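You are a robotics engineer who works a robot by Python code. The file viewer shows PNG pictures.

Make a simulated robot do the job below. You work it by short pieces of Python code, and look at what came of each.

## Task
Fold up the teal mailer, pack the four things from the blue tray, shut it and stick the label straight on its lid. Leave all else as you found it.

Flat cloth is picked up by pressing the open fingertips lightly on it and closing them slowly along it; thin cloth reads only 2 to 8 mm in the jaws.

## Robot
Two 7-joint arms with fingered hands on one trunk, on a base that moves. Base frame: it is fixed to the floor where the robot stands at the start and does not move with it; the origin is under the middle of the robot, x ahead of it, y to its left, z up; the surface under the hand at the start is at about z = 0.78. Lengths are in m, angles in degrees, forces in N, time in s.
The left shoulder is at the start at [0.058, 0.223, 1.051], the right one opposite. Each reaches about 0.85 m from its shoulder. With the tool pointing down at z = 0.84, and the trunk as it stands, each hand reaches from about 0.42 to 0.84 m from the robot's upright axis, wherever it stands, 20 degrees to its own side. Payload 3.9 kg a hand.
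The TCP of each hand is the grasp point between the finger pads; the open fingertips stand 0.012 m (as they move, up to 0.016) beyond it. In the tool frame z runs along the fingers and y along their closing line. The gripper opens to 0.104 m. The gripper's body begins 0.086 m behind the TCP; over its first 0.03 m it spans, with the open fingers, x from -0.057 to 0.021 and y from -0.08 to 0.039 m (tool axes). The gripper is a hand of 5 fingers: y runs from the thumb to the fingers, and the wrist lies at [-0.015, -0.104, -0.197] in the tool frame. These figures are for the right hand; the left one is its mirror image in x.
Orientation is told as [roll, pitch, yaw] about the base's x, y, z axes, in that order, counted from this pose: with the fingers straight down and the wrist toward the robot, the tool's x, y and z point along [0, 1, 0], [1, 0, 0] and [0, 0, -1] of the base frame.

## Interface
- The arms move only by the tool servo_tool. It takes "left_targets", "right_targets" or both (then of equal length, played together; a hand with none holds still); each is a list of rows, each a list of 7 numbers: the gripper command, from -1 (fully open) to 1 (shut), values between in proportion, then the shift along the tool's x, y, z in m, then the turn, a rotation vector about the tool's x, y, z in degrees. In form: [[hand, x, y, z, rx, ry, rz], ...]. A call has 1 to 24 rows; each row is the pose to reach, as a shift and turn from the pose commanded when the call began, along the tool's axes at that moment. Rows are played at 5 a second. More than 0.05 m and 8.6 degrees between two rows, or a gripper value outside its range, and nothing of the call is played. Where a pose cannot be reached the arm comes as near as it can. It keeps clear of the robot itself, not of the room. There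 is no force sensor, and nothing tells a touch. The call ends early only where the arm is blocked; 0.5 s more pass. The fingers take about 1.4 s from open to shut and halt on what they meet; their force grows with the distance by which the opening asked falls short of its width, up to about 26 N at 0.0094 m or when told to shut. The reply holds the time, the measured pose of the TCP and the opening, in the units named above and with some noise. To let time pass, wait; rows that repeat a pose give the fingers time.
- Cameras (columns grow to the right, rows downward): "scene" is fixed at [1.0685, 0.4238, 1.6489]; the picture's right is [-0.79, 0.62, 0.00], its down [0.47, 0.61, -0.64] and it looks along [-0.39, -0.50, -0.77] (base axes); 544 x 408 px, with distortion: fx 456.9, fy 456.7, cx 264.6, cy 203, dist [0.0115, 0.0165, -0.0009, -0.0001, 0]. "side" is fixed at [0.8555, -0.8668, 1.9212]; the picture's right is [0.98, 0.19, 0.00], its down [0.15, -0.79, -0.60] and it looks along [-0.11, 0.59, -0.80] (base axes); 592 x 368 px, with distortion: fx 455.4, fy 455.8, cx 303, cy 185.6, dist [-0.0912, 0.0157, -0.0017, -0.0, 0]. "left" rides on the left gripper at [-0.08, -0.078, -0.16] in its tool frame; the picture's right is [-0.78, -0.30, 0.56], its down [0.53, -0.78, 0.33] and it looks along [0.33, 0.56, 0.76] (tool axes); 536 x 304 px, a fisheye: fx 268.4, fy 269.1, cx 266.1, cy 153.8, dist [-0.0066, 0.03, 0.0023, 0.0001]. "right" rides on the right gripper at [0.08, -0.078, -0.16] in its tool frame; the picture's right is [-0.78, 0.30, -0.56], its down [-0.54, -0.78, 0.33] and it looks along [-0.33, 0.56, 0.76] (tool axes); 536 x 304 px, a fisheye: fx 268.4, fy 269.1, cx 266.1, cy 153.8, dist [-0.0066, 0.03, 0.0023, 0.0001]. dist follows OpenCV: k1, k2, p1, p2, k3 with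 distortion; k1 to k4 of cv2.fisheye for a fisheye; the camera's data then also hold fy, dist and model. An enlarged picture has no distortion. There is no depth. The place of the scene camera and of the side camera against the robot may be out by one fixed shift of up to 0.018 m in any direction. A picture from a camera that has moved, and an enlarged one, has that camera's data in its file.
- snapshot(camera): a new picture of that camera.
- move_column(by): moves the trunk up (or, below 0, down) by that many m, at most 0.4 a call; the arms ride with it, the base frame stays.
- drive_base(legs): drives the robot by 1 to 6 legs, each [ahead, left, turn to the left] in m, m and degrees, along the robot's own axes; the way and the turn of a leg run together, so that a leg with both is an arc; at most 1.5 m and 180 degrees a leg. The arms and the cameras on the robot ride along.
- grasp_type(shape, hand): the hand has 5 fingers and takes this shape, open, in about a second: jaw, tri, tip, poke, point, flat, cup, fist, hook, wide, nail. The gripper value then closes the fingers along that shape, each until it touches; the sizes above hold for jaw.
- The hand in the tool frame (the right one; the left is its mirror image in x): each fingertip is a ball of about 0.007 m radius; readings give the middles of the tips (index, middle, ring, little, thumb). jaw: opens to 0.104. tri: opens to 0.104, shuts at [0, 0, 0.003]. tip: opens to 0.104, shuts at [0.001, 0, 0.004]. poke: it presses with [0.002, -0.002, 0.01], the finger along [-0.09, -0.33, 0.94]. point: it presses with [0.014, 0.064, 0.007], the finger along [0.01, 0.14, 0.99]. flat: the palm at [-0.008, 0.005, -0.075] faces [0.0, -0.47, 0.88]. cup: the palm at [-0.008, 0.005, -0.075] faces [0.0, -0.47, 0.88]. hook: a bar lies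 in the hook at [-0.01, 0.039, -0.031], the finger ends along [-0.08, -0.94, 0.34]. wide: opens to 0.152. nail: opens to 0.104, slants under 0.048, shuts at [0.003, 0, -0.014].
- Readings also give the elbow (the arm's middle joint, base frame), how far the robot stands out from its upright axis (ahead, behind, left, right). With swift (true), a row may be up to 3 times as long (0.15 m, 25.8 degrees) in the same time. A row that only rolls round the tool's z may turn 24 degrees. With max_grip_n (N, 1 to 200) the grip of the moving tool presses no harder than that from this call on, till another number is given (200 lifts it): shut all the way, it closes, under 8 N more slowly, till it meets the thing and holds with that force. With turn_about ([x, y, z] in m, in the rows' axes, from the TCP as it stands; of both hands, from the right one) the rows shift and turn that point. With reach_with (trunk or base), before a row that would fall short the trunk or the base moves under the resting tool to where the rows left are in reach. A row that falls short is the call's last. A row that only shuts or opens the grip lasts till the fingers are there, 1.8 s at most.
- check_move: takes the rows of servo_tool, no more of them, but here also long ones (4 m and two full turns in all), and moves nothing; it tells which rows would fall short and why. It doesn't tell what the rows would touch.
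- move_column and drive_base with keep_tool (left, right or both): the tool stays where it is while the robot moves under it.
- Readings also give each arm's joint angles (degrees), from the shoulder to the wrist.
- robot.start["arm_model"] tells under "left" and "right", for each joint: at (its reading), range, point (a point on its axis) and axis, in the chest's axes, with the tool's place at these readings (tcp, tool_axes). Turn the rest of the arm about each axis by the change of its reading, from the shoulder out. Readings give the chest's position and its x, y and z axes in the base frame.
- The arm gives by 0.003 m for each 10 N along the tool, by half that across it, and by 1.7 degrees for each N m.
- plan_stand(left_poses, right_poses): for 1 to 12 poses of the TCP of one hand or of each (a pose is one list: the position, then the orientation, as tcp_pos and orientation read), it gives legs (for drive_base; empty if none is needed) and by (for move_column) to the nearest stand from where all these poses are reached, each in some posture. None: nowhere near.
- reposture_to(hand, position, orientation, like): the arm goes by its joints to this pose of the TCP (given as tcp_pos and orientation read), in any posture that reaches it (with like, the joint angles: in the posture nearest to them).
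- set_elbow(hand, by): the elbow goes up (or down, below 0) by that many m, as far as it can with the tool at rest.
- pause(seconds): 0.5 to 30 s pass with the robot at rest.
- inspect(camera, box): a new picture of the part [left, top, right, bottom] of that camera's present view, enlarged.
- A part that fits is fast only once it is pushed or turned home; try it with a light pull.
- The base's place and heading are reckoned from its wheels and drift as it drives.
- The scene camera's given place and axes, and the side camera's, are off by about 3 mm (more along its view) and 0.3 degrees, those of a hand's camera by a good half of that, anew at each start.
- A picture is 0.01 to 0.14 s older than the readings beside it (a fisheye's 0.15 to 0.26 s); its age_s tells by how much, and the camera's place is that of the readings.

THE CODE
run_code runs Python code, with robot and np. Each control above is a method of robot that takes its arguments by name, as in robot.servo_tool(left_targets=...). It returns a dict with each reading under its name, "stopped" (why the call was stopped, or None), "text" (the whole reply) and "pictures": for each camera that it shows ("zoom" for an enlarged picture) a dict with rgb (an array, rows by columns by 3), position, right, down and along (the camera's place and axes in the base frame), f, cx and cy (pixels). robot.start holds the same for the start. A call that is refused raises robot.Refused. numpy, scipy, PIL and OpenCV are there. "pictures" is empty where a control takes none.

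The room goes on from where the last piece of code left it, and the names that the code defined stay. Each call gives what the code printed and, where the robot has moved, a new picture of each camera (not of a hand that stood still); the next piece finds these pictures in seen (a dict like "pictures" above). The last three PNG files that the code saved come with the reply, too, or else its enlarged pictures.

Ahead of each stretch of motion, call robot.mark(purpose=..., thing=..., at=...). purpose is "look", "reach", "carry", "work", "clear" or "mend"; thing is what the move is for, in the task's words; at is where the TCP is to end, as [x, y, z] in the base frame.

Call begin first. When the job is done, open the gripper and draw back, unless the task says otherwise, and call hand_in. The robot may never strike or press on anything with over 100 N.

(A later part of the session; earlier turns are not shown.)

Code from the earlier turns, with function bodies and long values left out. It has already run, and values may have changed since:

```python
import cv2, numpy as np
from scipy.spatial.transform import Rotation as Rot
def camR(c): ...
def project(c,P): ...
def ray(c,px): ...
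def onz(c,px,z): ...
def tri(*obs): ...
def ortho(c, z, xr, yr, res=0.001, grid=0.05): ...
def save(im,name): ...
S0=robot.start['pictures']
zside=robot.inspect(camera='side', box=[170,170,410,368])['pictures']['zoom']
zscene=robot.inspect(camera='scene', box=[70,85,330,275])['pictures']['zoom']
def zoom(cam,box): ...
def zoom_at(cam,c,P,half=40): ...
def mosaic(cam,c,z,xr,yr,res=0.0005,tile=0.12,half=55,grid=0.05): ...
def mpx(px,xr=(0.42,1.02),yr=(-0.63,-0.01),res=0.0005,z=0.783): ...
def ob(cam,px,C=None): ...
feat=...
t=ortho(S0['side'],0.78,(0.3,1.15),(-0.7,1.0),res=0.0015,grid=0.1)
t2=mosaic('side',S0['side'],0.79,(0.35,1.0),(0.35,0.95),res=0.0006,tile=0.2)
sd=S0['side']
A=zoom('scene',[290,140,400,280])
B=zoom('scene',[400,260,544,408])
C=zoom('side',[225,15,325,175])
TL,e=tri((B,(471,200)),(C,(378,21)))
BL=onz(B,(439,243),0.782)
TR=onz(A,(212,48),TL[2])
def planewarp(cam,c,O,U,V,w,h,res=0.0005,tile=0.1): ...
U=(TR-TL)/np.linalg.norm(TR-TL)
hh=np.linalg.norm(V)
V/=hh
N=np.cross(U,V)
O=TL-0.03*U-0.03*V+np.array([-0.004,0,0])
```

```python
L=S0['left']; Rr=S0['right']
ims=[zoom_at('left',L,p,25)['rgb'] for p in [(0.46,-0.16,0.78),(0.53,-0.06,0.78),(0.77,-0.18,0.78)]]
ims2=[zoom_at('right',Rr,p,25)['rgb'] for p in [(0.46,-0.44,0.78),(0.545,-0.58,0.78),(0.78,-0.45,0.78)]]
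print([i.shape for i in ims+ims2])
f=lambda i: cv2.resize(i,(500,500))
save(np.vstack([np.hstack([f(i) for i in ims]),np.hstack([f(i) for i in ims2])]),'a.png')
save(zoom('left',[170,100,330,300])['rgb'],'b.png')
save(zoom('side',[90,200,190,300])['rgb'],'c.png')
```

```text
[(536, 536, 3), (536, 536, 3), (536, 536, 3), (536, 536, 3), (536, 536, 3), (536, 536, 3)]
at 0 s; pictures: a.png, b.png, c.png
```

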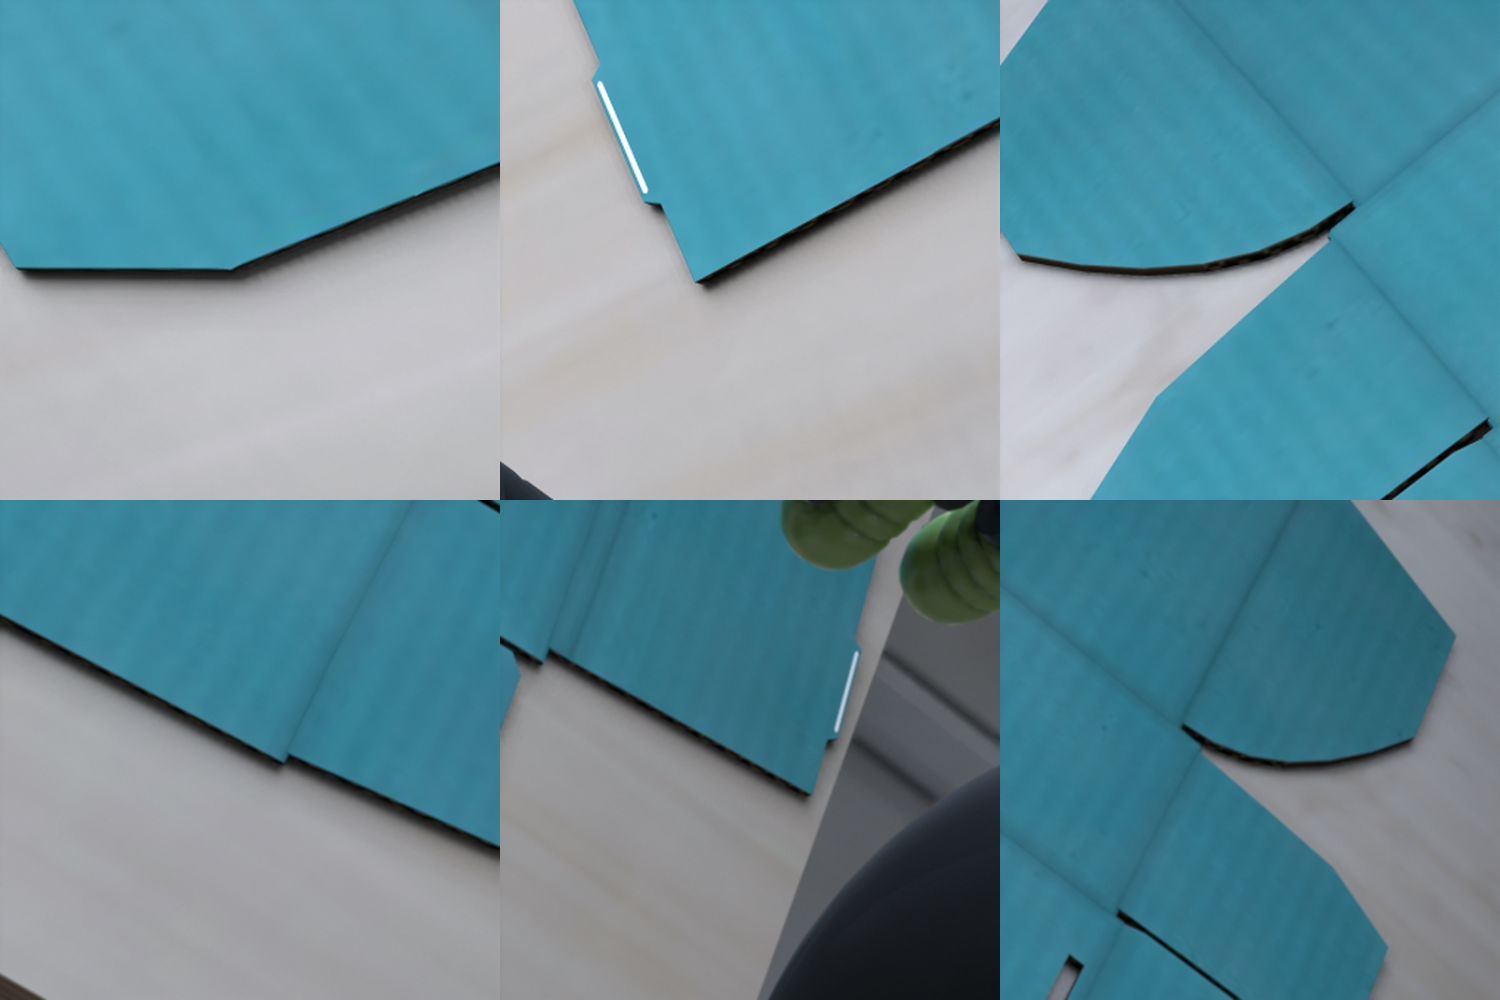

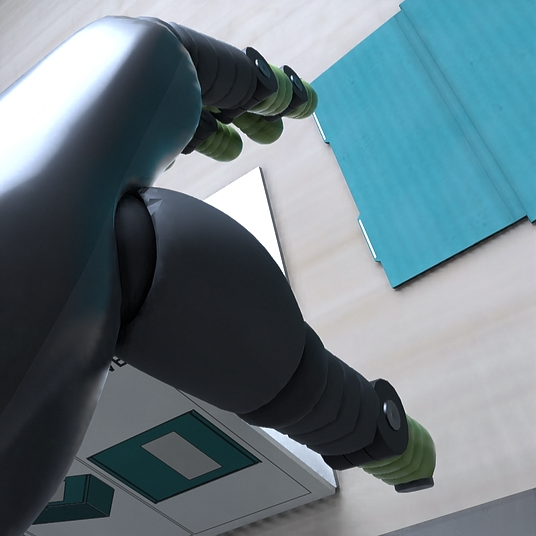

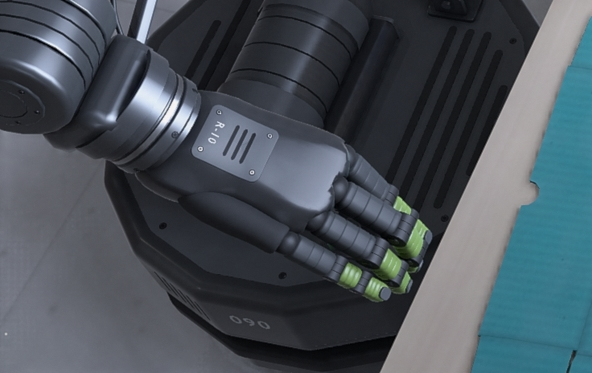

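```python
from scipy.optimize import least_squares
R0=np.array([[0,1,0],[1,0,0],[0,0,-1.]]).T
def ori2R(o): return Rot.from_euler('xyz',o,degrees=True).as_matrix()@R0
def R2ori(R): return Rot.from_matrix(R@R0.T).as_euler('xyz',degrees=True)
AM=robot.start['arm_model']
def fk(h,q,st):
    m=AM[h]; at=np.array(m['at']); P=np.array(m['point'],float); A=np.array(m['axis'],float)
    R=np.eye(3); t=np.zeros(3); pts=[]
    for i in range(7):
        pts.append(R@P[i]+t)
        Ri=Rot.from_rotvec(A[i]/np.linalg.norm(A[i])*np.radians(q[i]-at[i])).as_matrix()
        t=R@(P[i]-Ri@P[i])+t; R=R@Ri
    p=R@np.array(m['tcp'])+t; T=R@np.array(m['tool_axes']).T
    C=np.array(st['chest axes']).T; c=np.array(st['chest position'])
    return C@p+c, C@T, np.array(pts)@C.T+c
def ik(h,p,R,st,q0,wq=0.0005):
    rg=np.array(AM[h]['range'],float)
    def f(q):
        a,b,_=fk(h,q,st); return np.r_[(a-p)*10, Rot.from_matrix(b@R.T).as_rotvec(), wq*(q-q0)/57.3*10]
    s=least_squares(f,np.clip(q0,rg[:,0]+3.1,rg[:,1]-3.1),bounds=(rg[:,0]+3,rg[:,1]-3),max_nfev=60)
    a,b,pts=fk(h,s.x,st); return s.x,np.linalg.norm(a-p),np.degrees(Rot.from_matrix(b@R.T).magnitude()),pts
st0=robot.start
for h in ['left','right']:
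    p,R,pts=fk(h,st0[h+'_joint angles'],st0); print(p,R2ori(R),pts[[1,3,5]])
# base outline & table leg
print(onz(sd,(143,299),0.12),onz(sd,(203,203),0.15),onz(sd,(92,255),0.15))
for nm,lp,rp in [('front',[[0.63,-0.25,0.785,0,0,-45]],[[0.475,-0.37,0.775,0,0,0],[0.55,-0.37,0.85,0,0,0]]),
  ('back',[[0.60,-0.27,0.785,0,0,-30]],[[0.89,-0.44,0.775,0,0,0],[0.68,-0.44,1.0,0,0,0]]),
  ('both',[[0.60,-0.27,0.785,0,0,-30]],[[0.475,-0.37,0.775,0,0,0],[0.89,-0.44,0.775,0,0,0],[0.68,-0.44,1.0,0,0,0],[0.62,-0.58,0.775,0,0,90],[0.62,-0.42,0.8,0,0,90]])]:
    print(nm, robot.plan_stand(left_poses=lp,right_poses=rp))
```

```text
[ 0.4944 -0.0898  0.9223] [-0.1549 -0.0124 -0.003 ] [[ 0.0574  0.2222  1.0493]
 [ 0.3782  0.1968  0.9845]
 [ 0.3899 -0.0743  1.1195]]
[ 0.4045 -0.4638  0.976 ] [-0.0656 -0.0261  0.0486] [[ 0.0575 -0.2239  1.0494]
 [ 0.0018 -0.4957  1.2247]
 [ 0.3    -0.4787  1.1732]]
[ 0.0496 -0.2584  0.12  ] [0.1585 0.2447 0.15  ] [-0.2439 -0.1211  0.15  ]
front {'stopped': None, 'text': 'legs: [[0.075, -0.15, 0.0]]\nby: 0.0', 'legs': [[0.075, -0.15, 0.0]], 'by': 0.0, 'pictures': {}}
back {'stopped': None, 'text': 'legs: [[0.225, -0.075, 0.0]]\nby: -0.1', 'legs': [[0.225, -0.075, 0.0]], 'by': -0.1, 'pictures': {}}
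both {'stopped': None, 'text': 'legs: [[0.3, -0.15, 0.0], [0.0, 0.0, 15.0]]\nby: 0.2', 'legs': [[0.3, -0.15, 0.0], [0.0, 0.0, 15.0]], 'by': 0.2, 'pictures': {}}
at 0 s; pictures: scene, side
```

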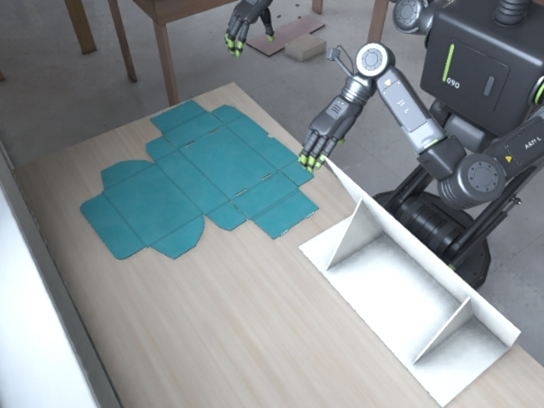

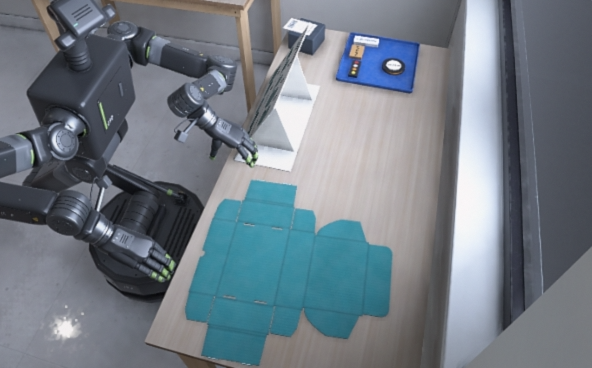

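```python
def fake(x,y,dz,pitch=9.6,head=0):
    C=Rot.from_euler('yz',[pitch,head],degrees=True).as_matrix()
    return {'chest position':np.array([x,y,1.055+dz])+C@np.array([0.019,0,0]),'chest axes':C.T}
seeds=[np.array(s,float) for s in [[40,40,-40,90,60,-40,30],[30,30,0,80,0,50,0],[30,70,-30,90,90,-40,0],[20,20,20,90,-60,50,60],[50,50,-50,70,120,-50,-60]]]
def ikbest(h,p,o,st):
    R=ori2R(o) if np.shape(o)==(3,) else o
    best=None; rg=np.array(AM[h]['range'],float)
    for s in seeds:
        q,e,a,pts=ik(h,np.array(p,float),R,st,s)
        mg=np.minimum(q-rg[:,0],rg[:,1]-q).min()
        sc_=e*1000+a*3-min(mg,25)*0.05
        if best is None or sc_<best[0]: best=(sc_,q,e,a,pts,mg)
    return best[1:]
tests=[('left',[0.61,-0.25,0.785],[0,0,-30]),('right',[0.475,-0.37,0.775],[0,0,0]),('right',[0.89,-0.44,0.775],[0,0,0]),('right',[0.68,-0.44,1.0],[0,0,0]),('right',[0.62,-0.58,0.775],[0,0,90]),('right',[0.62,-0.42,0.8],[0,0,90]),('right',[0.70,-0.42,0.82],[0,0,0])]
for x,dz in [(0.1,0),(0.1,0.12),(0.18,0.12),(0.18,0.2)]:
    st=fake(x,-0.33,dz,9.6-dz*30); print('stand',x,dz)
    for h,p,o in tests:
        q,e,a,pts,mg=ikbest(h,p,o,st); print('  ',h,p,o,'err %.3f %.1f mg %.0f'%(e,a,mg),q.round(0),'elb',pts[3].round(2))
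```

```text
stand 0.1 0
   left [0.61, -0.25, 0.785] [0, 0, -30] err 0.000 0.0 mg 32 [ 62.  34. -55. 112.  44. -80.  32.] elb [0.39 0.06 0.88]
   right [0.475, -0.37, 0.775] [0, 0, 0] err 0.000 0.0 mg 3 [  10.  -20.  -31.  135.  -34. -106.    6.] elb [ 0.18 -0.43  0.74]
   right [0.89, -0.44, 0.775] [0, 0, 0] err 0.002 2.1 mg 5 [ 90.  -6. -55.   7.  44. -47.  16.] elb [ 0.48 -0.5   1.01]
   right [0.68, -0.44, 1.0] [0, 0, 0] err 0.000 0.0 mg 13 [  96.   27.  -57.   95.   55. -102.   54.] elb [ 0.46 -0.69  1.04]
   right [0.62, -0.58, 0.775] [0, 0, 90] err 0.000 0.0 mg 35 [ 71.  51. -58.  82. 105. -80. -66.] elb [ 0.35 -0.8   0.95]
   right [0.62, -0.42, 0.8] [0, 0, 90] err 0.000 0.0 mg 42 [ 77.  36. -65.  88.  97. -73. -45.] elb [ 0.42 -0.73  0.95]
   right [0.7, -0.42, 0.82] [0, 0, 0] err 0.000 0.0 mg 24 [ 71.  24. -56.  95.  34. -91.  52.] elb [ 0.43 -0.67  0.91]
stand 0.1 0.12
   left [0.61, -0.25, 0.785] [0, 0, -30] err 0.000 0.0 mg 40 [ 45.  32. -58. 104.  33. -65.  28.] elb [0.35 0.06 0.95]
   right [0.475, -0.37, 0.775] [0, 0, 0] err 0.000 0.0 mg 19 [ 21.  19. -57. 123.  -9. -96.  58.] elb [ 0.25 -0.64  0.87]
   right [0.89, -0.44, 0.775] [0, 0, 0] err 0.012 8.8 mg 5 [ 74.  -5. -51.   7.  31. -29.  22.] elb [ 0.46 -0.5   1.06]
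   right [0.68, -0.44, 1.0] [0, 0, 0] err 0.000 0.0 mg 18 [ 72.  27. -53. 102.  40. -97.  53.] elb [ 0.44 -0.69  1.06]
   right [0.62, -0.58, 0.775] [0, 0, 90] err 0.000 0.0 mg 46 [ 58.  46. -63.  72. 104. -69. -79.] elb [ 0.35 -0.78  1.03]
   right [0.62, -0.42, 0.8] [0, 0, 90] err 0.000 0.0 mg 52 [ 64.  33. -70.  80.  94. -63. -56.] elb [ 0.4  -0.72  1.02]
   right [0.7, -0.42, 0.82] [0, 0, 0] err 0.000 0.0 mg 37 [ 54.  22. -56.  89.  22. -78.  51.] elb [ 0.39 -0.66  0.97]
stand 0.18 0.12
   left [0.61, -0.25, 0.785] [0, 0, -30] err 0.000 0.0 mg 25 [ 35.  37. -57. 119.  24. -71.  35.] elb [0.38 0.08 0.94]
   right [0.475, -0.37, 0.775] [0, 0, 0] err 0.000 0.0 mg 11 [  14.   22.  -66.  133.  -19. -101.   63.] elb [ 0.29 -0.66  0.86]
   right [0.89, -0.44, 0.775] [0, 0, 0] err 0.000 0.0 mg 34 [ 64.  11. -58.  49.  29. -55.  38.] elb [ 0.52 -0.59  1.01]
   right [0.68, -0.44, 1.0] [0, 0, 0] err 0.000 0.0 mg 9 [  70.   32.  -54.  120.   42. -106.   63.] elb [ 0.5  -0.71  1.06]
   right [0.62, -0.58, 0.775] [0, 0, 90] err 0.000 0.0 mg 51 [ 49.  58. -61.  93. 102. -63. -71.] elb [ 0.37 -0.82  1.04]
   right [0.62, -0.42, 0.8] [0, 0, 90] err 0.000 0.0 mg 44 [ 48.  39. -57. 100.  80. -67. -45.] elb [ 0.43 -0.74  0.98]
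   right [0.7, -0.42, 0.82] [0, 0, 0] err 0.000 0.0 mg 29 [ 45.  26. -55. 107.  17. -86.  56.] elb [ 0.44 -0.68  0.94]
stand 0.18 0.2
   left [0.61, -0.25, 0.785] [0, 0, -30] err 0.000 0.0 mg 36 [ 25.  34. -58. 108.  17. -58.  32.] elb [0.35 0.06 0.99]
   right [0.475, -0.37, 0.775] [0, 0, 0] err 0.000 0.0 mg 24 [  4.  23. -63. 120. -23. -84.  66.] elb [ 0.25 -0.66  0.94]
   right [0.89, -0.44, 0.775] [0, 0, 0] err 0.000 0.0 mg 24 [ 60.   2. -60.  26.  30. -38.  34.] elb [ 0.52 -0.55  1.08]
   right [0.68, -0.44, 1.0] [0, 0, 0] err 0.000 0.0 mg 20 [ 60.  35. -61. 119.  34. -95.  66.] elb [ 0.47 -0.73  1.11]
   right [0.62, -0.58, 0.775] [0, 0, 90] err 0.000 0.0 mg 58 [ 42.  52. -65.  81. 102. -57. -81.] elb [ 0.38 -0.8   1.09]
   right [0.62, -0.42, 0.8] [0, 0, 90] err 0.000 0.0 mg 54 [ 41.  35. -60.  90.  79. -60. -54.] elb [ 0.41 -0.73  1.04]
   right [0.7, -0.42, 0.82] [0, 0, 0] err 0.000 0.0 mg 40 [ 35.  24. -55.  98.   9. -75.  56.] elb [ 0.41 -0.67  1.  ]
at 0 s; pictures: none, as the robot has not moved
```

```python
from scipy.spatial.transform import Slerp
Z=zoom('right',[0,150,300,304]); save(Z['rgb'],'a.png')
Z2=zoom('side',[120,290,260,368]); save(Z2['rgb'],'b.png')
print(onz(S0['right'],(152,246),0),onz(S0['right'],(155,232),0), onz(S0['right'],(165,228),0))
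ST={'last':robot.start}
cmd={}; grip={'left':-1.0,'right':-1.0}
def meas(h,r=None):
    r=r or ST['last']; return np.array(r[h+'_tcp_pos'],float), ori2R(r[h+'_orientation'])
def sync(hs=('left','right'),r=None):
    for h in hs: cmd[h]=meas(h,r)
sync()
def note(r):
    if 'left_tcp_pos' in r: ST['last']=r
    return r
def show(r=None,tips=False):
    r=r or ST['last']
    print('t',r['time'],'stopped',r['stopped'],'base',r['robot x, y, heading'],'chest',r['chest position'])
    for h in ['left','right']:
        p,R=meas(h,r); d=p-cmd[h][0]
        print(' ',h,p,r[h+'_orientation'],'w',r[h+'_width'],'d(mm)',(d*1000).round(1),'da %.1f'%np.degrees(Rot.from_matrix(R@cmd[h][1].T).magnitude()),'q',np.round(r[h+'_joint angles']).astype(int),'elb',np.round(r[h+'_elbow'],2))
        if tips: print('    tips',np.array(r[h+'_fingertips']).tolist())
def asR(o): return ori2R(o) if np.shape(o)==(3,) else np.array(o)
def seg(a,b,n,ease=False):
    # a,b=(p,R,g)
    sl=Slerp([0,1],Rot.from_matrix([a[1],b[1]])); out=[]
    for i in range(1,n+1):
        t=i/n; s=(t*t*(3-2*t)) if ease else t
        out.append((a[0]+(b[0]-a[0])*s, sl(min(1,s)).as_matrix(), a[2]+(b[2]-a[2])*t))
    return out
def cur(h): return (cmd[h][0].copy(),cmd[h][1].copy(),grip[h])
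def path(h,wps,v=0.035,w=7.5,start=None):
    # wps: (p,R or ori or None,g or None[,step])
    a=start or cur(h); out=[]
    for wp in wps:
        p=a[0] if wp[0] is None else np.array(wp[0],float); R=a[1] if wp[1] is None else asR(wp[1]); g=a[2] if (len(wp)<3 or wp[2] is None) else wp[2]
        vv=wp[3] if len(wp)>3 else v
        n=int(max(1,np.ceil(np.linalg.norm(p-a[0])/vv-1e-6),np.ceil(np.degrees(Rot.from_matrix(R@a[1].T).magnitude())/w-1e-6)))
        out+=seg(a,(p,R,g),n); a=(p,R,g)
    return out
def stretch(pl,n,start):
    # resample a pose list to n rows
    full=[start]+pl; m=len(pl); out=[]
    for i in range(1,n+1):
        t=i*m/n; k=min(int(np.floor(t-1e-9)),m-1); f=t-k
        a,b=full[k],full[k+1]; sl=Slerp([0,1],Rot.from_matrix([a[1],b[1]]))
        out.append((a[0]+(b[0]-a[0])*f,sl(min(1,max(0,f))).as_matrix(),a[2]+(b[2]-a[2])*f))
    return out
def rows(h,pl):
    p0,Rc=cmd[h]
    return [[float(np.clip(g,-1,1))]+[float(x) for x in Rc.T@(p-p0)]+[float(x) for x in Rot.from_matrix(Rc.T@R).as_rotvec(degrees=True)] for p,R,g in pl]
def play(left=None,right=None,pad='stretch',**kw):
    P={h:pl for h,pl in (('left',left),('right',right)) if pl}
    n=max(len(x) for x in P.values())
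    for h in P:
        if len(P[h])<n: P[h]=stretch(P[h],n,cur(h)) if pad=='stretch' else P[h]+[P[h][-1]]*(n-len(P[h]))
    k=int(np.ceil(n/24)); sz=int(np.ceil(n/k))
    for i in range(0,n,sz):
        r=note(robot.servo_tool(**{h+'_targets':rows(h,P[h][i:i+sz]) for h in P},**kw))
        for h in P:
            e=P[h][i:i+sz][-1]; cmd[h]=(e[0].copy(),e[1].copy()); grip[h]=e[2]
        extra=[l for l in r['text'].split('\n') if not any(l.startswith(s) for s in ('time','left_','right_','trunk travel','robot x','stands out','chest '))]
        if extra: print('TEXT:',extra)
        if r['stopped']:
            print('STOPPED',r['stopped']); sync(list(P)); break
    return r
def check(left=None,right=None):
    P={h:pl for h,pl in (('left',left),('right',right)) if pl}
    for h,pl in P.items():
        if len(pl)>24: pl=[pl[int(round(i))] for i in np.linspace(0,len(pl)-1,24)]
        print(h,robot.check_move(**{h+'_targets':rows(h,pl)})['text'])
def gw(w,full=0.104): return float(np.clip(1-2*w/full,-1,1))
```

```text
[ 0.4435 -0.5522  0.    ] [ 0.5023 -0.5382 -0.    ] [ 0.5385 -0.5691  0.    ]
at 0 s; pictures: a.png, b.png
```

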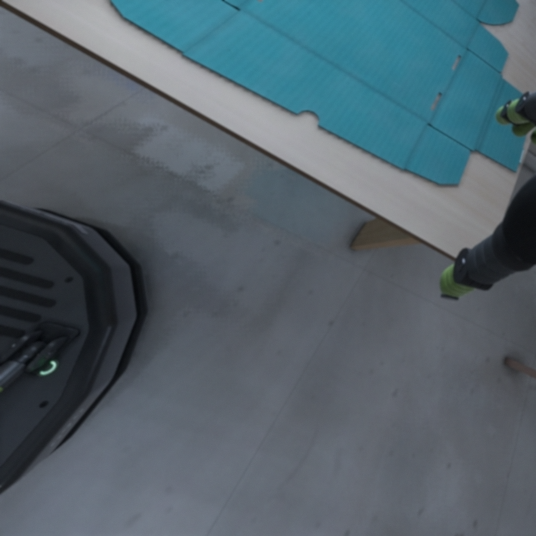

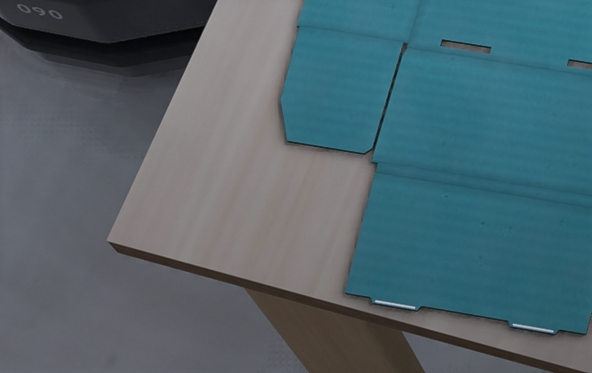

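```python
robot.mark(purpose='reach',thing='teal mailer',at=[0.65,-0.41,1.09])
r=note(robot.move_column(by=0.17)); sync(); show()
r=note(robot.drive_base(legs=[[0.16,-0.32,0]])); sync(); show(); print(r['text'])
```

```text
t 2.7 stopped None base [-0.0003, -0.0007, 0.2] chest [-0.0258, -0.0032, 1.231]
  left [ 0.4966 -0.0905  1.0918] [-0.1, 0.0, 0.0] w 0.1036 d(mm) [0. 0. 0.] da 0.0 q [  67   -8  -50   88   19 -112   56] elb [0.31 0.16 1.11]
  right [ 0.4051 -0.4656  1.1431] [0.0, -0.2, 0.1] w 0.1035 d(mm) [0. 0. 0.] da 0.0 q [ 25  99 -11 109  91 -65  19] elb [ 0.01 -0.55  1.29]
t 5.9 stopped None base [0.1599, -0.3201, -0.2] chest [0.1328, -0.3228, 1.231]
  left [ 0.6552 -0.4125  1.092 ] [-0.1, -0.1, -0.3] w 0.1036 d(mm) [0. 0. 0.] da 0.0 q [  67   -8  -50   88   19 -112   56] elb [ 0.47 -0.16  1.11]
  right [ 0.562  -0.7859  1.1448] [0.1, -0.2, -0.4] w 0.1035 d(mm) [0. 0. 0.] da 0.0 q [ 25  99 -11 109  91 -65  19] elb [ 0.17 -0.87  1.28]
time: 5.9
left_tcp_pos: [0.6552, -0.4125, 1.092]
left_orientation: [-0.1, -0.1, -0.3]
left_width: 0.1036
left_shape: jaw
left_fingertips: [[-0.0062, 0.0586, 0.0025], [0.0115, 0.0595, 0.004], [0.0274, 0.0605, 0.0004], [0.0428, 0.0564, -0.0192], [0.0001, -0.0591, 0.0014]]
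left_joint angles: [66.9, -8.0, -50.3, 87.6, 18.8, -111.5, 55.8]
left_elbow: [0.4712, -0.1558, 1.1119]
right_tcp_pos: [0.562, -0.7859, 1.1448]
right_orientation: [0.1, -0.2, -0.4]
right_width: 0.1035
right_shape: jaw
right_fingertips: [[0.006, 0.0573, 0.0027], [-0.011, 0.0594, 0.0032], [-0.028, 0.059, -0.0003], [-0.0424, 0.0567, -0.0187], [-0.0009, -0.0591, 0.002]]
right_joint angles: [25.3, 99.1, -10.7, 109.0, 91.1, -65.2, 18.9]
right_elbow: [0.1681, -0.8677, 1.2786]
trunk travel left (down, up): [-0.345, 0.046]
robot x, y, heading: [0.1599, -0.3201, -0.2]
stands out: [0.572, 0.338, 0.282, 0.616]
chest position: [0.1328, -0.3228, 1.231]
chest axes: [[0.9999, -0.0044, -0.0094], [0.0045, 1.0, 0.0025], [0.0094, -0.0025, 1.0]]
at 6 s; pictures: scene, right, left, side
```

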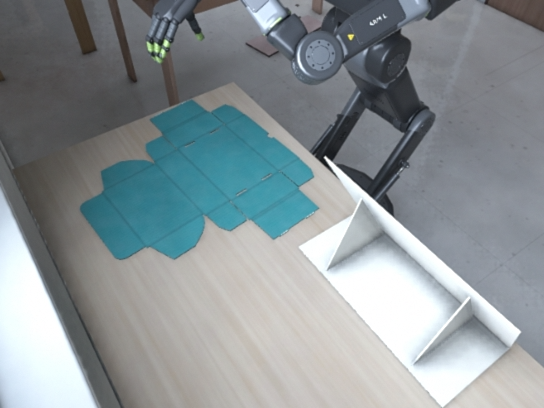

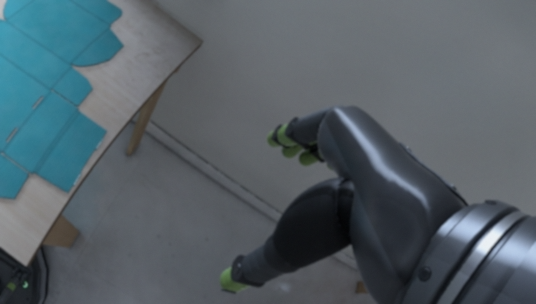

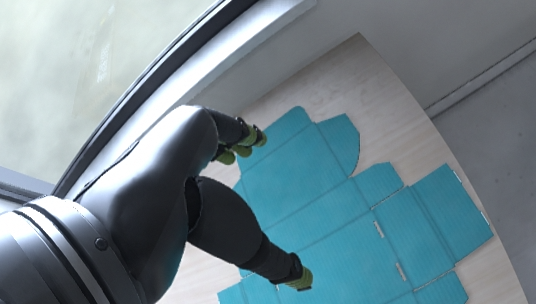

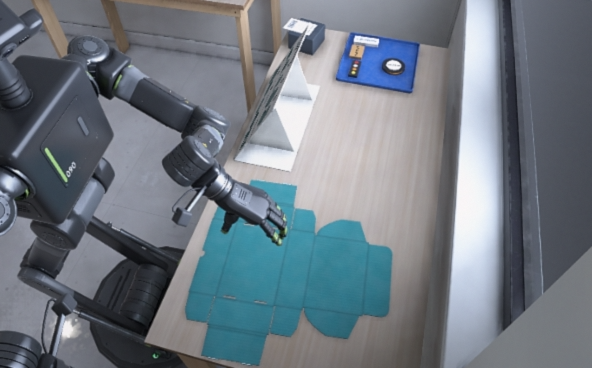

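```python
ZT=0.7775; TH=0.0027
BOX={'p':np.array([0.6125,-0.3215,ZT+TH]),'yaw':1.55}
a_,b_=0.0793,0.1197; Hh=0.0752
def Rz(d): return Rot.from_euler('z',d,degrees=True).as_matrix()
def B2W(P,box=None):
    box=box or BOX; return (np.asarray(P,float)-[0,0,TH])@Rz(box['yaw']).T+box['p']   # Z=0 is the table
def W2B(P,box=None):
    box=box or BOX; return (np.asarray(P,float)-box['p'])@Rz(box['yaw'])+[0,0,TH]
def hinge(P,o,ax,ang): return (np.asarray(P,float)-o)@Rot.from_rotvec(np.array(ax,float)*np.radians(ang)).as_matrix().T+o
def panels(A):
    g=lambda k:A.get(k,0); f=lambda L:np.array([[x,y,TH] for x,y in L],float); out={}
    out['base']=f([(-a_,-b_),(a_,-b_),(a_,b_),(-a_,b_)])
    for s in (1,-1):
        for u in (1,-1): out[f'slot{s}{u}']=f([(u*0.042-0.016,s*0.1125),(u*0.042+0.016,s*0.1125),(u*0.042+0.016,s*0.117),(u*0.042-0.016,s*0.117)])
    for u,nm in ((-1,'F'),(1,'B')):
        W=lambda P:hinge(P,np.array([u*a_,0,TH]),[0,-u,0],g(nm))
        out[nm]=W(f([(u*a_,-0.118),(u*(a_+Hh),-0.118),(u*(a_+Hh),0.118),(u*a_,0.118)]))
        for s,sn in ((1,'L'),(-1,'R')):
            E=f([(u*(a_+0.002),s*0.118),(u*(a_+0.002),s*0.189),(u*(a_+0.006),s*0.193),(u*(a_+0.057),s*0.193),(u*(a_+0.069),s*0.169),(u*(a_+0.073),s*0.118)])
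            out['e'+nm+sn]=W(hinge(E,np.array([0,s*0.118,TH]),[s,0,0],g('e'+nm+sn)))
        if u==1:
            x0=a_+Hh; x1=x0+0.155
            Ld=lambda P:W(hinge(P,np.array([x0,0,TH]),[0,-1,0],g('lid')))
            out['lid']=Ld(f([(x0,-0.11),(x1,-0.11),(x1,0.11),(x0,0.11)]))
            out['tuck']=Ld(hinge(f([(x1,-0.106),(x1+0.05,-0.106),(x1+0.063,-0.10),(x1+0.0687,-0.086),(x1+0.0687,0.086),(x1+0.063,0.10),(x1+0.05,0.106),(x1,0.106)]),np.array([x1,0,TH]),[0,-1,0],g('tuck')))
            for s,sn in ((1,'L'),(-1,'R')):
                E=f([(x0+0.002,s*0.11),(x0+0.009,s*0.131),(x0+0.025,s*0.149),(x0+0.066,s*0.176),(x0+0.124,s*0.176),(x0+0.148,s*0.11)])
                out['w'+sn]=Ld(hinge(E,np.array([0,s*0.11,TH]),[s,0,0],g('w'+sn)))
    for s,sn in ((1,'L'),(-1,'R')):
        y1=b_+0.0762; y2=y1+0.006; y3=y2+0.075
        O=lambda P:hinge(P,np.array([0,s*b_,TH]),[s,0,0],g('o'+sn))
        out['o'+sn]=O(f([(-0.08,s*b_),(-0.08,s*y1),(0.08,s*y1),(0.08,s*b_)]))
        I=f([(-0.076,s*y2),(-0.073,s*y3),(0.073,s*y3),(0.076,s*y2)])
        I=hinge(I,np.array([0,s*y2,TH]),[s,0,0],g('i'+sn)/2); I=hinge(I,np.array([0,s*y1,TH]),[s,0,0],g('i'+sn)/2)
        out['i'+sn]=O(I)
    return out
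ANG={}
OFF={'scene':np.zeros(3),'side':np.zeros(3),'left':np.zeros(3),'right':np.zeros(3)}
def cal(c,name):
    c=dict(c); c['position']=np.array(c['position'],float)+OFF[name]; return c
def overlay(c,A=None,box=None,scale=1,pts=(),col=(255,255,0),only=None):
    im=np.ascontiguousarray(cv2.resize(np.asarray(c['rgb']),None,fx=scale,fy=scale,interpolation=cv2.INTER_CUBIC))
    T=lambda uv:((uv+0.5)*scale-0.5)
    for k,P in panels(ANG if A is None else A).items():
        if only is not None and k not in only: continue
        Q=np.vstack([np.linspace(P[i],P[(i+1)%len(P)],8) for i in range(len(P))])
        uv=project(c,B2W(Q,box))
        if np.isfinite(uv).all() and np.abs(uv).max()<1e4: cv2.polylines(im,[(T(uv)*16).astype(np.int32)],True,col,1,cv2.LINE_AA,4)
    for p in pts:
        uv=project(c,p)
        if np.isfinite(uv).all(): cv2.circle(im,tuple(int(x) for x in T(uv)*16),3*16,(255,0,0),1,cv2.LINE_AA,4)
    return im
def snap(cam): return robot.snapshot(camera=cam)['pictures'][cam]
def view(cam,P,rad):
    # enlarged picture round world point P, about rad metres each way
    c=snap(cam); d=np.linalg.norm(np.array(P)-c['position']); H,W=c['rgb'].shape[:2]
    half=min(c['f']*rad/d,min(H,W)/2-1); uv=project(c,np.array(P,float))
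    l=np.clip(uv[0]-half,0,W-2*half); t=np.clip(uv[1]-half,0,H-2*half)
    return cal(zoom(cam,[l,t,l+2*half,t+2*half]),cam)
def side_by(*ims):
    h=max(i.shape[0] for i in ims); return np.hstack([np.pad(i,((0,h-i.shape[0]),(0,0),(0,0))) for i in ims])
robot.mark(purpose='reach',thing='front wall of the teal mailer',at=[0.47,-0.37,0.80])
r=note(robot.grasp_type(shape='nail',hand='right')); show(tips=True)
zl=zoom('left',[230,100,510,304]); zr=zoom('right',[0,0,160,220])
save(side_by(overlay(zl,scale=1.5),overlay(zr,scale=1.5)),'a.png')
save(side_by(overlay(zscene,scale=1.5),overlay(zside,scale=1.5)),'b.png')
```

```text
t 6.8 stopped None base [0.1599, -0.3201, -0.2] chest [0.133, -0.3229, 1.231]
  left [ 0.6553 -0.4129  1.0919] [-0.1, -0.1, -0.3] w 0.1036 d(mm) [ 0.1 -0.4 -0.1] da 0.0 q [  67   -8  -50   88   19 -112   56] elb [ 0.47 -0.16  1.11]
    tips [[-0.0062, 0.0586, 0.0025], [0.0115, 0.0595, 0.004], [0.0274, 0.0605, 0.0004], [0.0428, 0.0564, -0.0192], [0.0001, -0.0591, 0.0014]]
  right [ 0.5622 -0.7864  1.1446] [0.1, -0.2, -0.4] w 0.1033 d(mm) [ 0.2 -0.5 -0.2] da 0.0 q [ 25  99 -11 109  91 -65  19] elb [ 0.17 -0.87  1.28]
    tips [[0.0005, 0.0586, 0.0033], [-0.0091, -0.0043, -0.0457], [-0.0251, -0.008, -0.0501], [-0.0372, -0.0093, -0.0565], [-0.0009, -0.0591, 0.002]]
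at 7 s; pictures: scene, side, a.png, b.png
```

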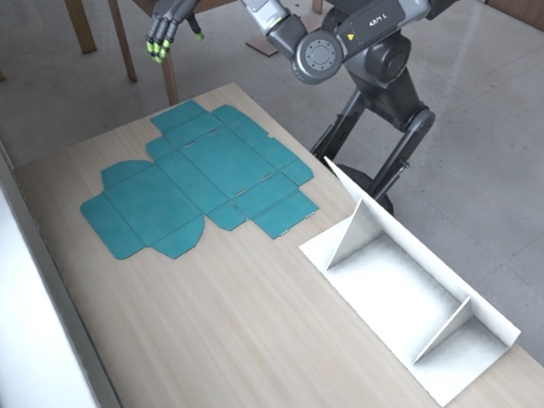

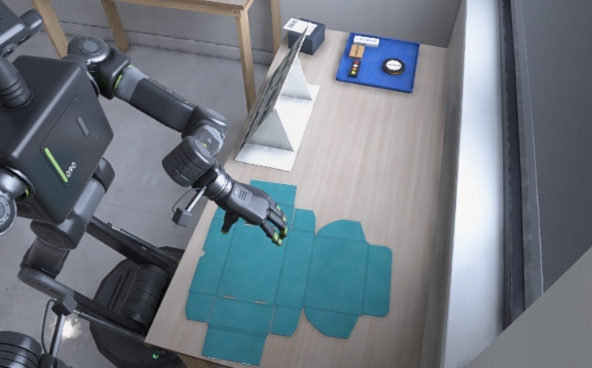

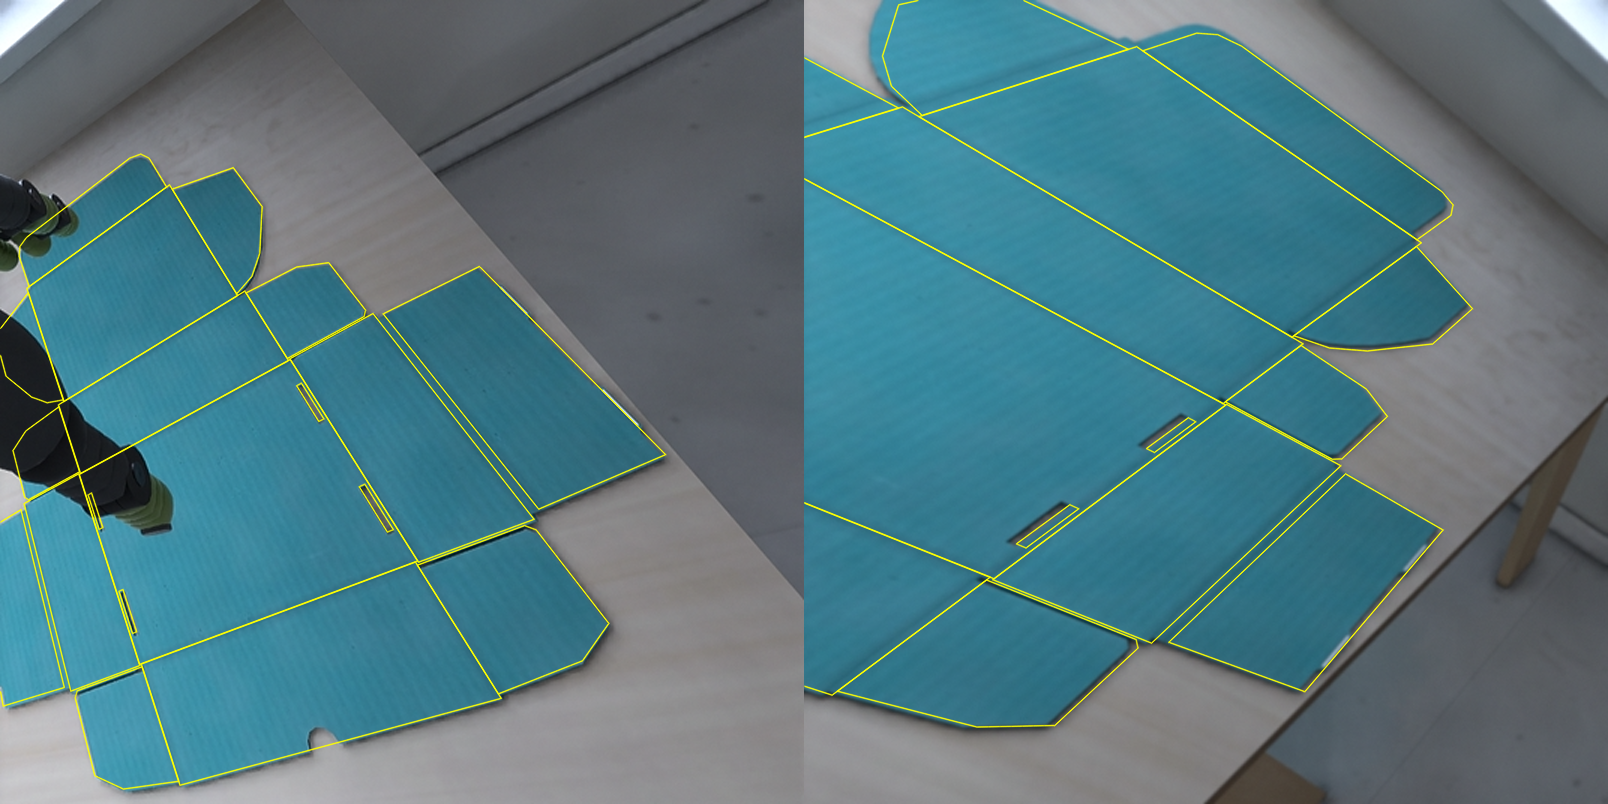

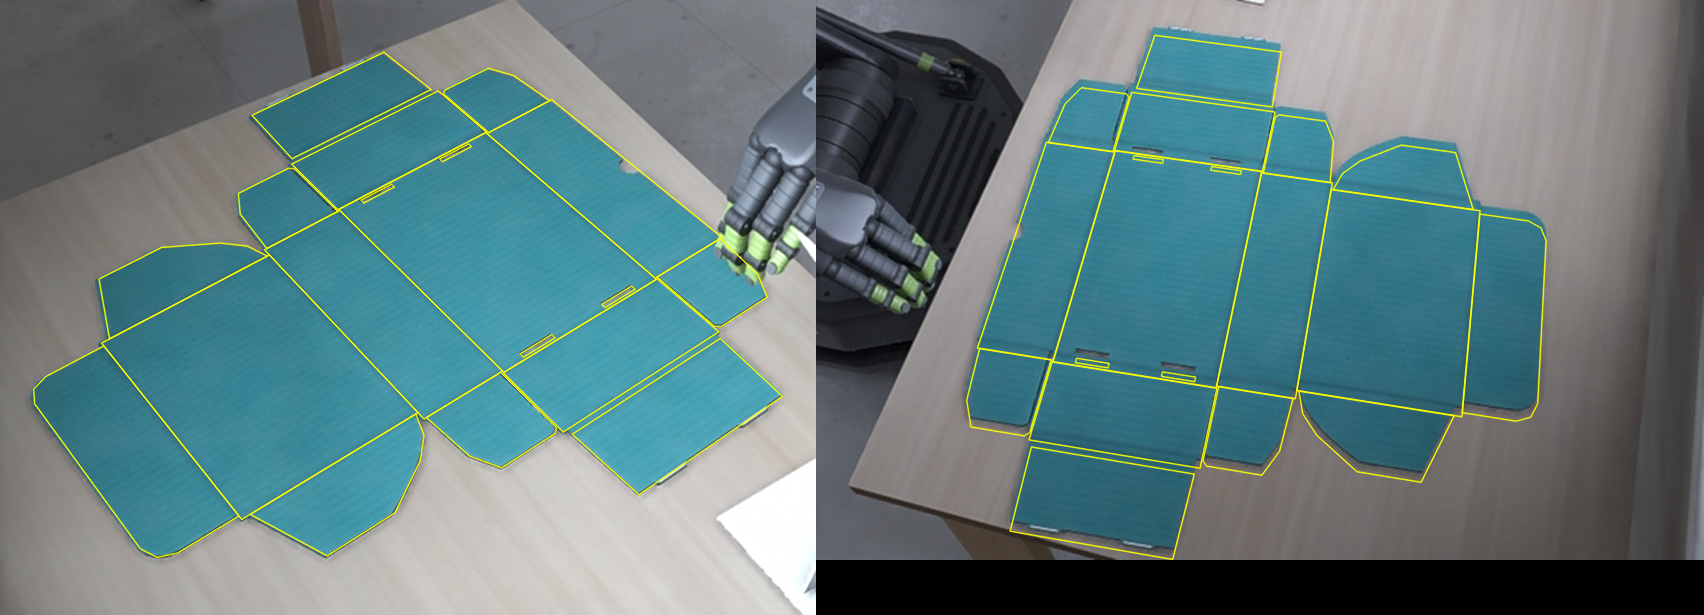

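```python
OFF['side']=np.array([0.0,-0.0115,0.0]); OFF['scene']=np.array([-0.001,0.001,0])
def BO(r,p,y): # orientation counted in the box's axes
    return Rz(BOX['yaw'])@ori2R([r,p,y])
pl=path('left',[(B2W([0.04,0.085,0.16]),BO(0,0,-40),gw(0.05)),(B2W([0.04,0.085,0.035]),None,gw(0.04))])
pr=path('right',[(B2W([-0.14,-0.2,0.2]),BO(0,0,12),gw(0.06)),(B2W([-0.15,-0.055,0.04]),BO(0,0,15),gw(0.04))])
check(pl,pr); print(len(pl),len(pr))
robot.mark(purpose='reach',thing='front wall of the teal mailer',at=list(pr[-1][0]))
play(pl,pr); show(tips=True)
```

```text
left every row is in reach
left fingertips at the last pose, as now bent (base frame): [[0.691, -0.276, 0.811], [0.703, -0.263, 0.81], [0.714, -0.25, 0.814], [0.721, -0.237, 0.833], [0.603, -0.198, 0.812]]
right right hand would fall short: row 9, 10, 11, 12, 13 (row 9: joint 4 at its end (1 is at the shoulder); short by 0.029 m and 1.0 degrees; another posture of the arm reaches the last pose; with reach_with the robot looks for a place from which the rows are in reach)
right fingertips at the last pose, as now bent (base frame): [[0.519, -0.363, 0.816], [0.462, -0.391, 0.864], [0.463, -0.407, 0.868], [0.466, -0.419, 0.875], [0.407, -0.398, 0.816]]
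11 17
TEXT: ['right hand out of reach, approached as far as the arm can: row 9 (row 9: joint 4 at its end (1 is at the shoulder); short by 0.027 m and 1.0 degrees)', "left joints allow a turn about the tool's z of: [180.0, -150.0]", "right joints allow a turn about the tool's z of: [0.0, -230.0]"]
t 9.9 stopped None base [0.1599, -0.3201, -0.2] chest [0.1331, -0.3212, 1.232]
  left [ 0.6496 -0.2648  0.9637] [0.4, 0.0, -32.0] w 0.0586 d(mm) [ -0.6 -29.4 151.2] da 6.5 q [ 57  31 -59 106  46 -76  31] elb [0.42 0.06 1.08]
    tips [[-0.006, 0.0367, 0.0046], [0.0103, 0.0365, 0.004], [0.0272, 0.0369, 0.0004], [0.0432, 0.0398, -0.0134], [-0.0001, -0.0365, 0.0031]]
  right [ 0.4937 -0.5755  1.0074] [-0.2, 0.0, 11.2] w 0.0641 d(mm) [  29.7 -195.   189.9] da 5.4 q [ 24  73 -25 144  53 -78  48] elb [ 0.23 -0.85  1.14]
    tips [[0.0001, 0.0392, -0.0023], [-0.0093, -0.0038, -0.0465], [-0.0254, -0.0064, -0.0543], [-0.0354, -0.0078, -0.0623], [-0.0005, -0.0404, -0.0028]]
at 10 s; pictures: scene, right, left, side
```

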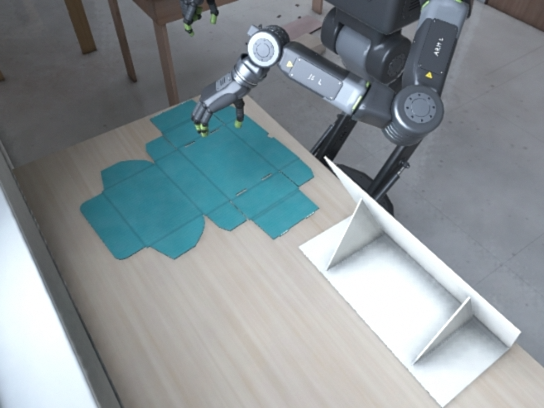

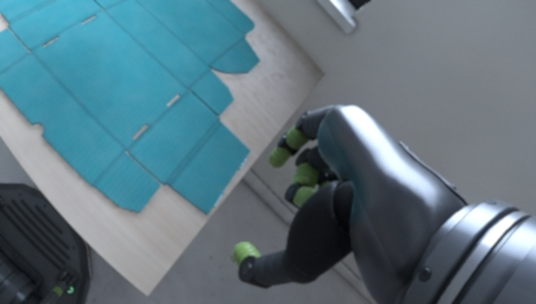

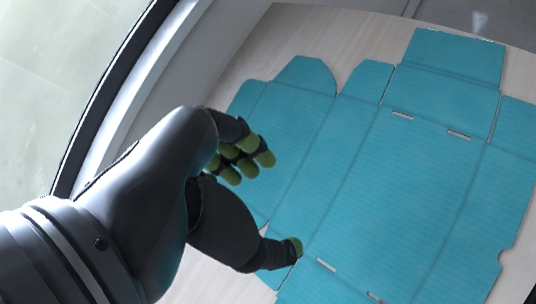

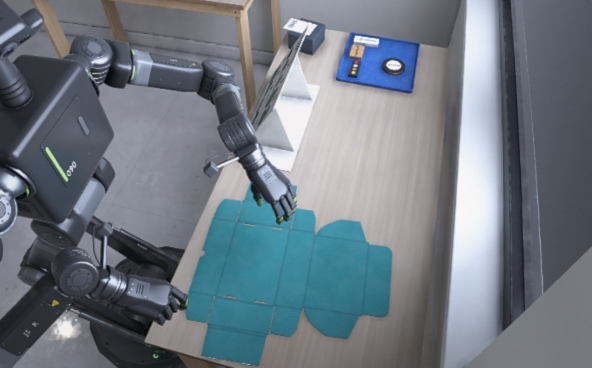

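```python
def check(left=None,right=None,quiet=False):
    P={h:pl for h,pl in (('left',left),('right',right)) if pl}; ok=True
    for h,pl in P.items():
        if len(pl)>24: pl=[pl[int(round(i))] for i in np.linspace(0,len(pl)-1,24)]
        t=robot.check_move(**{h+'_targets':rows(h,pl)})['text'].split('\n')[0]
        if 'every row is in reach' not in t: ok=False; print(h,t)
    return ok
def play(left=None,right=None,pad='stretch',force=False,**kw):
    P={h:pl for h,pl in (('left',left),('right',right)) if pl}
    if not force and not check(left,right): raise RuntimeError('not in reach; nothing played')
    n=max(len(x) for x in P.values())
    for h in P:
        if len(P[h])<n: P[h]=stretch(P[h],n,cur(h)) if pad=='stretch' else P[h]+[P[h][-1]]*(n-len(P[h]))
    k=int(np.ceil(n/24)); sz=int(np.ceil(n/k))
    for i in range(0,n,sz):
        r=note(robot.servo_tool(**{h+'_targets':rows(h,P[h][i:i+sz]) for h in P},**kw))
        for h in P:
            e=P[h][i:i+sz][-1]; cmd[h]=(e[0].copy(),e[1].copy()); grip[h]=e[2]
        extra=[l for l in r['text'].split('\n') if not any(l.startswith(s) for s in ('time','left_','right_','trunk travel','robot x','stands out','chest ','left joints allow','right joints allow'))]
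        if extra: print('TEXT:',extra)
        if r['stopped'] or 'out of reach' in r['text']:
            sync(list(P)); show(); raise RuntimeError('call ended early: %s'%r['stopped'])
    return r
sync(); grip['left']=gw(0.058); grip['right']=gw(0.064)
pl=path('left',[(B2W([0.04,0.085,0.035]),BO(0,0,-40),gw(0.04))])
pr=path('right',[(B2W([-0.12,-0.16,0.12]),BO(0,0,14),gw(0.05)),(B2W([-0.15,-0.055,0.04]),BO(0,0,15),gw(0.04))])
play(pl,pr); show(tips=True)
```

```text
t 12.9 stopped None base [0.1599, -0.3201, -0.2] chest [0.1327, -0.3187, 1.231]
  left [ 0.6509 -0.237   0.8128] [-0.2, -0.1, -38.2] w 0.0395 d(mm) [ 0.7 -1.6  0.3] da 0.3 q [ 45  33 -65  92  43 -52  17] elb [0.38 0.06 1.03]
    tips [[-0.0056, 0.0273, 0.0039], [0.0112, 0.027, 0.0037], [0.0277, 0.0278, -0.0001], [0.043, 0.0302, -0.0122], [0.0002, -0.0278, 0.0028]]
  right [ 0.4653 -0.3759  0.8208] [0.5, 0.2, 16.4] w 0.0409 d(mm) [1.3 4.6 3.3] da 0.6 q [ 15  30 -59 128   0 -82  50] elb [ 0.26 -0.69  0.95]
    tips [[0.0016, 0.0268, -0.0145], [-0.0093, -0.0038, -0.0465], [-0.0254, -0.0064, -0.0543], [-0.0371, -0.0085, -0.0605], [0.0022, -0.0281, -0.0145]]
at 13 s; pictures: scene, right, left, side
```

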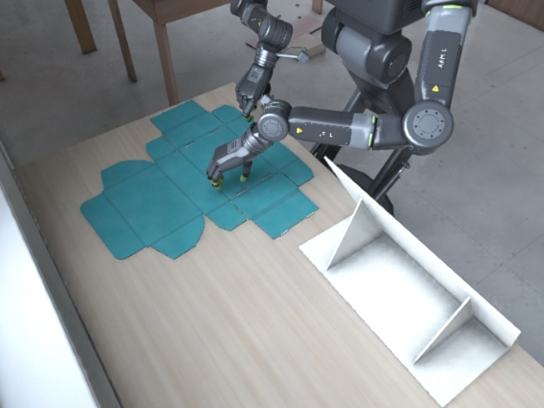

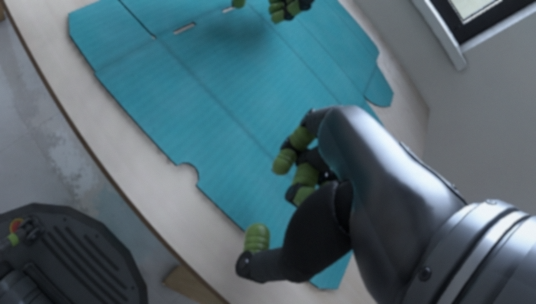

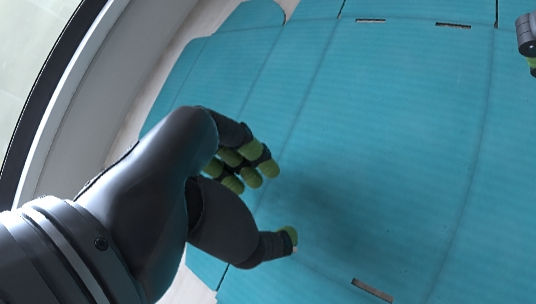

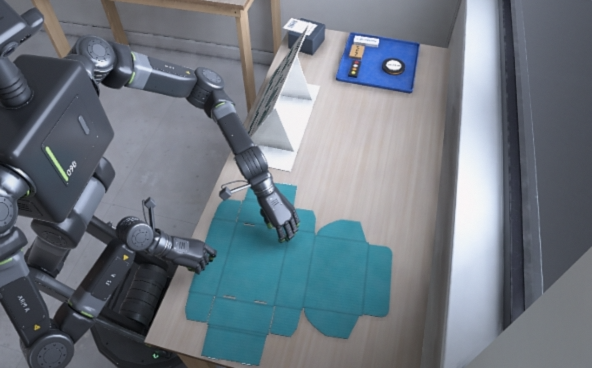

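```python
def fresh(n=1):
    rs=[robot.snapshot(camera='scene') for i in range(n)]
    r=dict(rs[-1])
    if 'left_tcp_pos' in r:
        for h in ('left','right'):
            r[h+'_tcp_pos']=np.mean([x[h+'_tcp_pos'] for x in rs],0).round(5); r[h+'_orientation']=np.mean([x[h+'_orientation'] for x in rs],0).round(2).tolist()
    return note(r)
r=fresh(4); print(r.keys()); show(tips=True)
def tipsW(h,r=None):
    r=r or ST['last']; p,R=meas(h,r); return np.array(r[h+'_fingertips'])@R.T+p
tw=tipsW('right'); print(W2B(tw))
v1=view('right',(tw[0]+tw[4])/2,0.05); v2=view('side',(tw[0]+tw[4])/2,0.06); v3=view('scene',(tw[0]+tw[4])/2,0.06); v4=view('left',(tw[0]+tw[4])/2,0.06)
save(np.vstack([side_by(overlay(v1,pts=tw,scale=1.4),overlay(v4,pts=tw,scale=1.4))]),'a.png'); save(side_by(overlay(v2,pts=tw,scale=1.4),overlay(v3,pts=tw,scale=1.4)),'b.png')
```

```text
dict_keys(['stopped', 'text', 'taken', 'pictures'])
t 12.9 stopped None base [0.1599, -0.3201, -0.2] chest [0.1327, -0.3187, 1.231]
  left [ 0.6509 -0.237   0.8128] [-0.2, -0.1, -38.2] w 0.0395 d(mm) [ 0.7 -1.6  0.3] da 0.3 q [ 45  33 -65  92  43 -52  17] elb [0.38 0.06 1.03]
    tips [[-0.0056, 0.0273, 0.0039], [0.0112, 0.027, 0.0037], [0.0277, 0.0278, -0.0001], [0.043, 0.0302, -0.0122], [0.0002, -0.0278, 0.0028]]
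  right [ 0.4653 -0.3759  0.8208] [0.5, 0.2, 16.4] w 0.0409 d(mm) [1.3 4.6 3.3] da 0.6 q [ 15  30 -59 128   0 -82  50] elb [ 0.26 -0.69  0.95]
    tips [[0.0016, 0.0268, -0.0145], [-0.0093, -0.0038, -0.0465], [-0.0254, -0.0064, -0.0543], [-0.0371, -0.0085, -0.0605], [0.0022, -0.0281, -0.0145]]
[[-0.123  -0.0421  0.0577]
 [-0.1496 -0.0607  0.0897]
 [-0.148  -0.077   0.0974]
 [-0.147  -0.0889  0.1035]
 [-0.1763 -0.0556  0.0579]]
at 13 s; pictures: a.png, b.png
```

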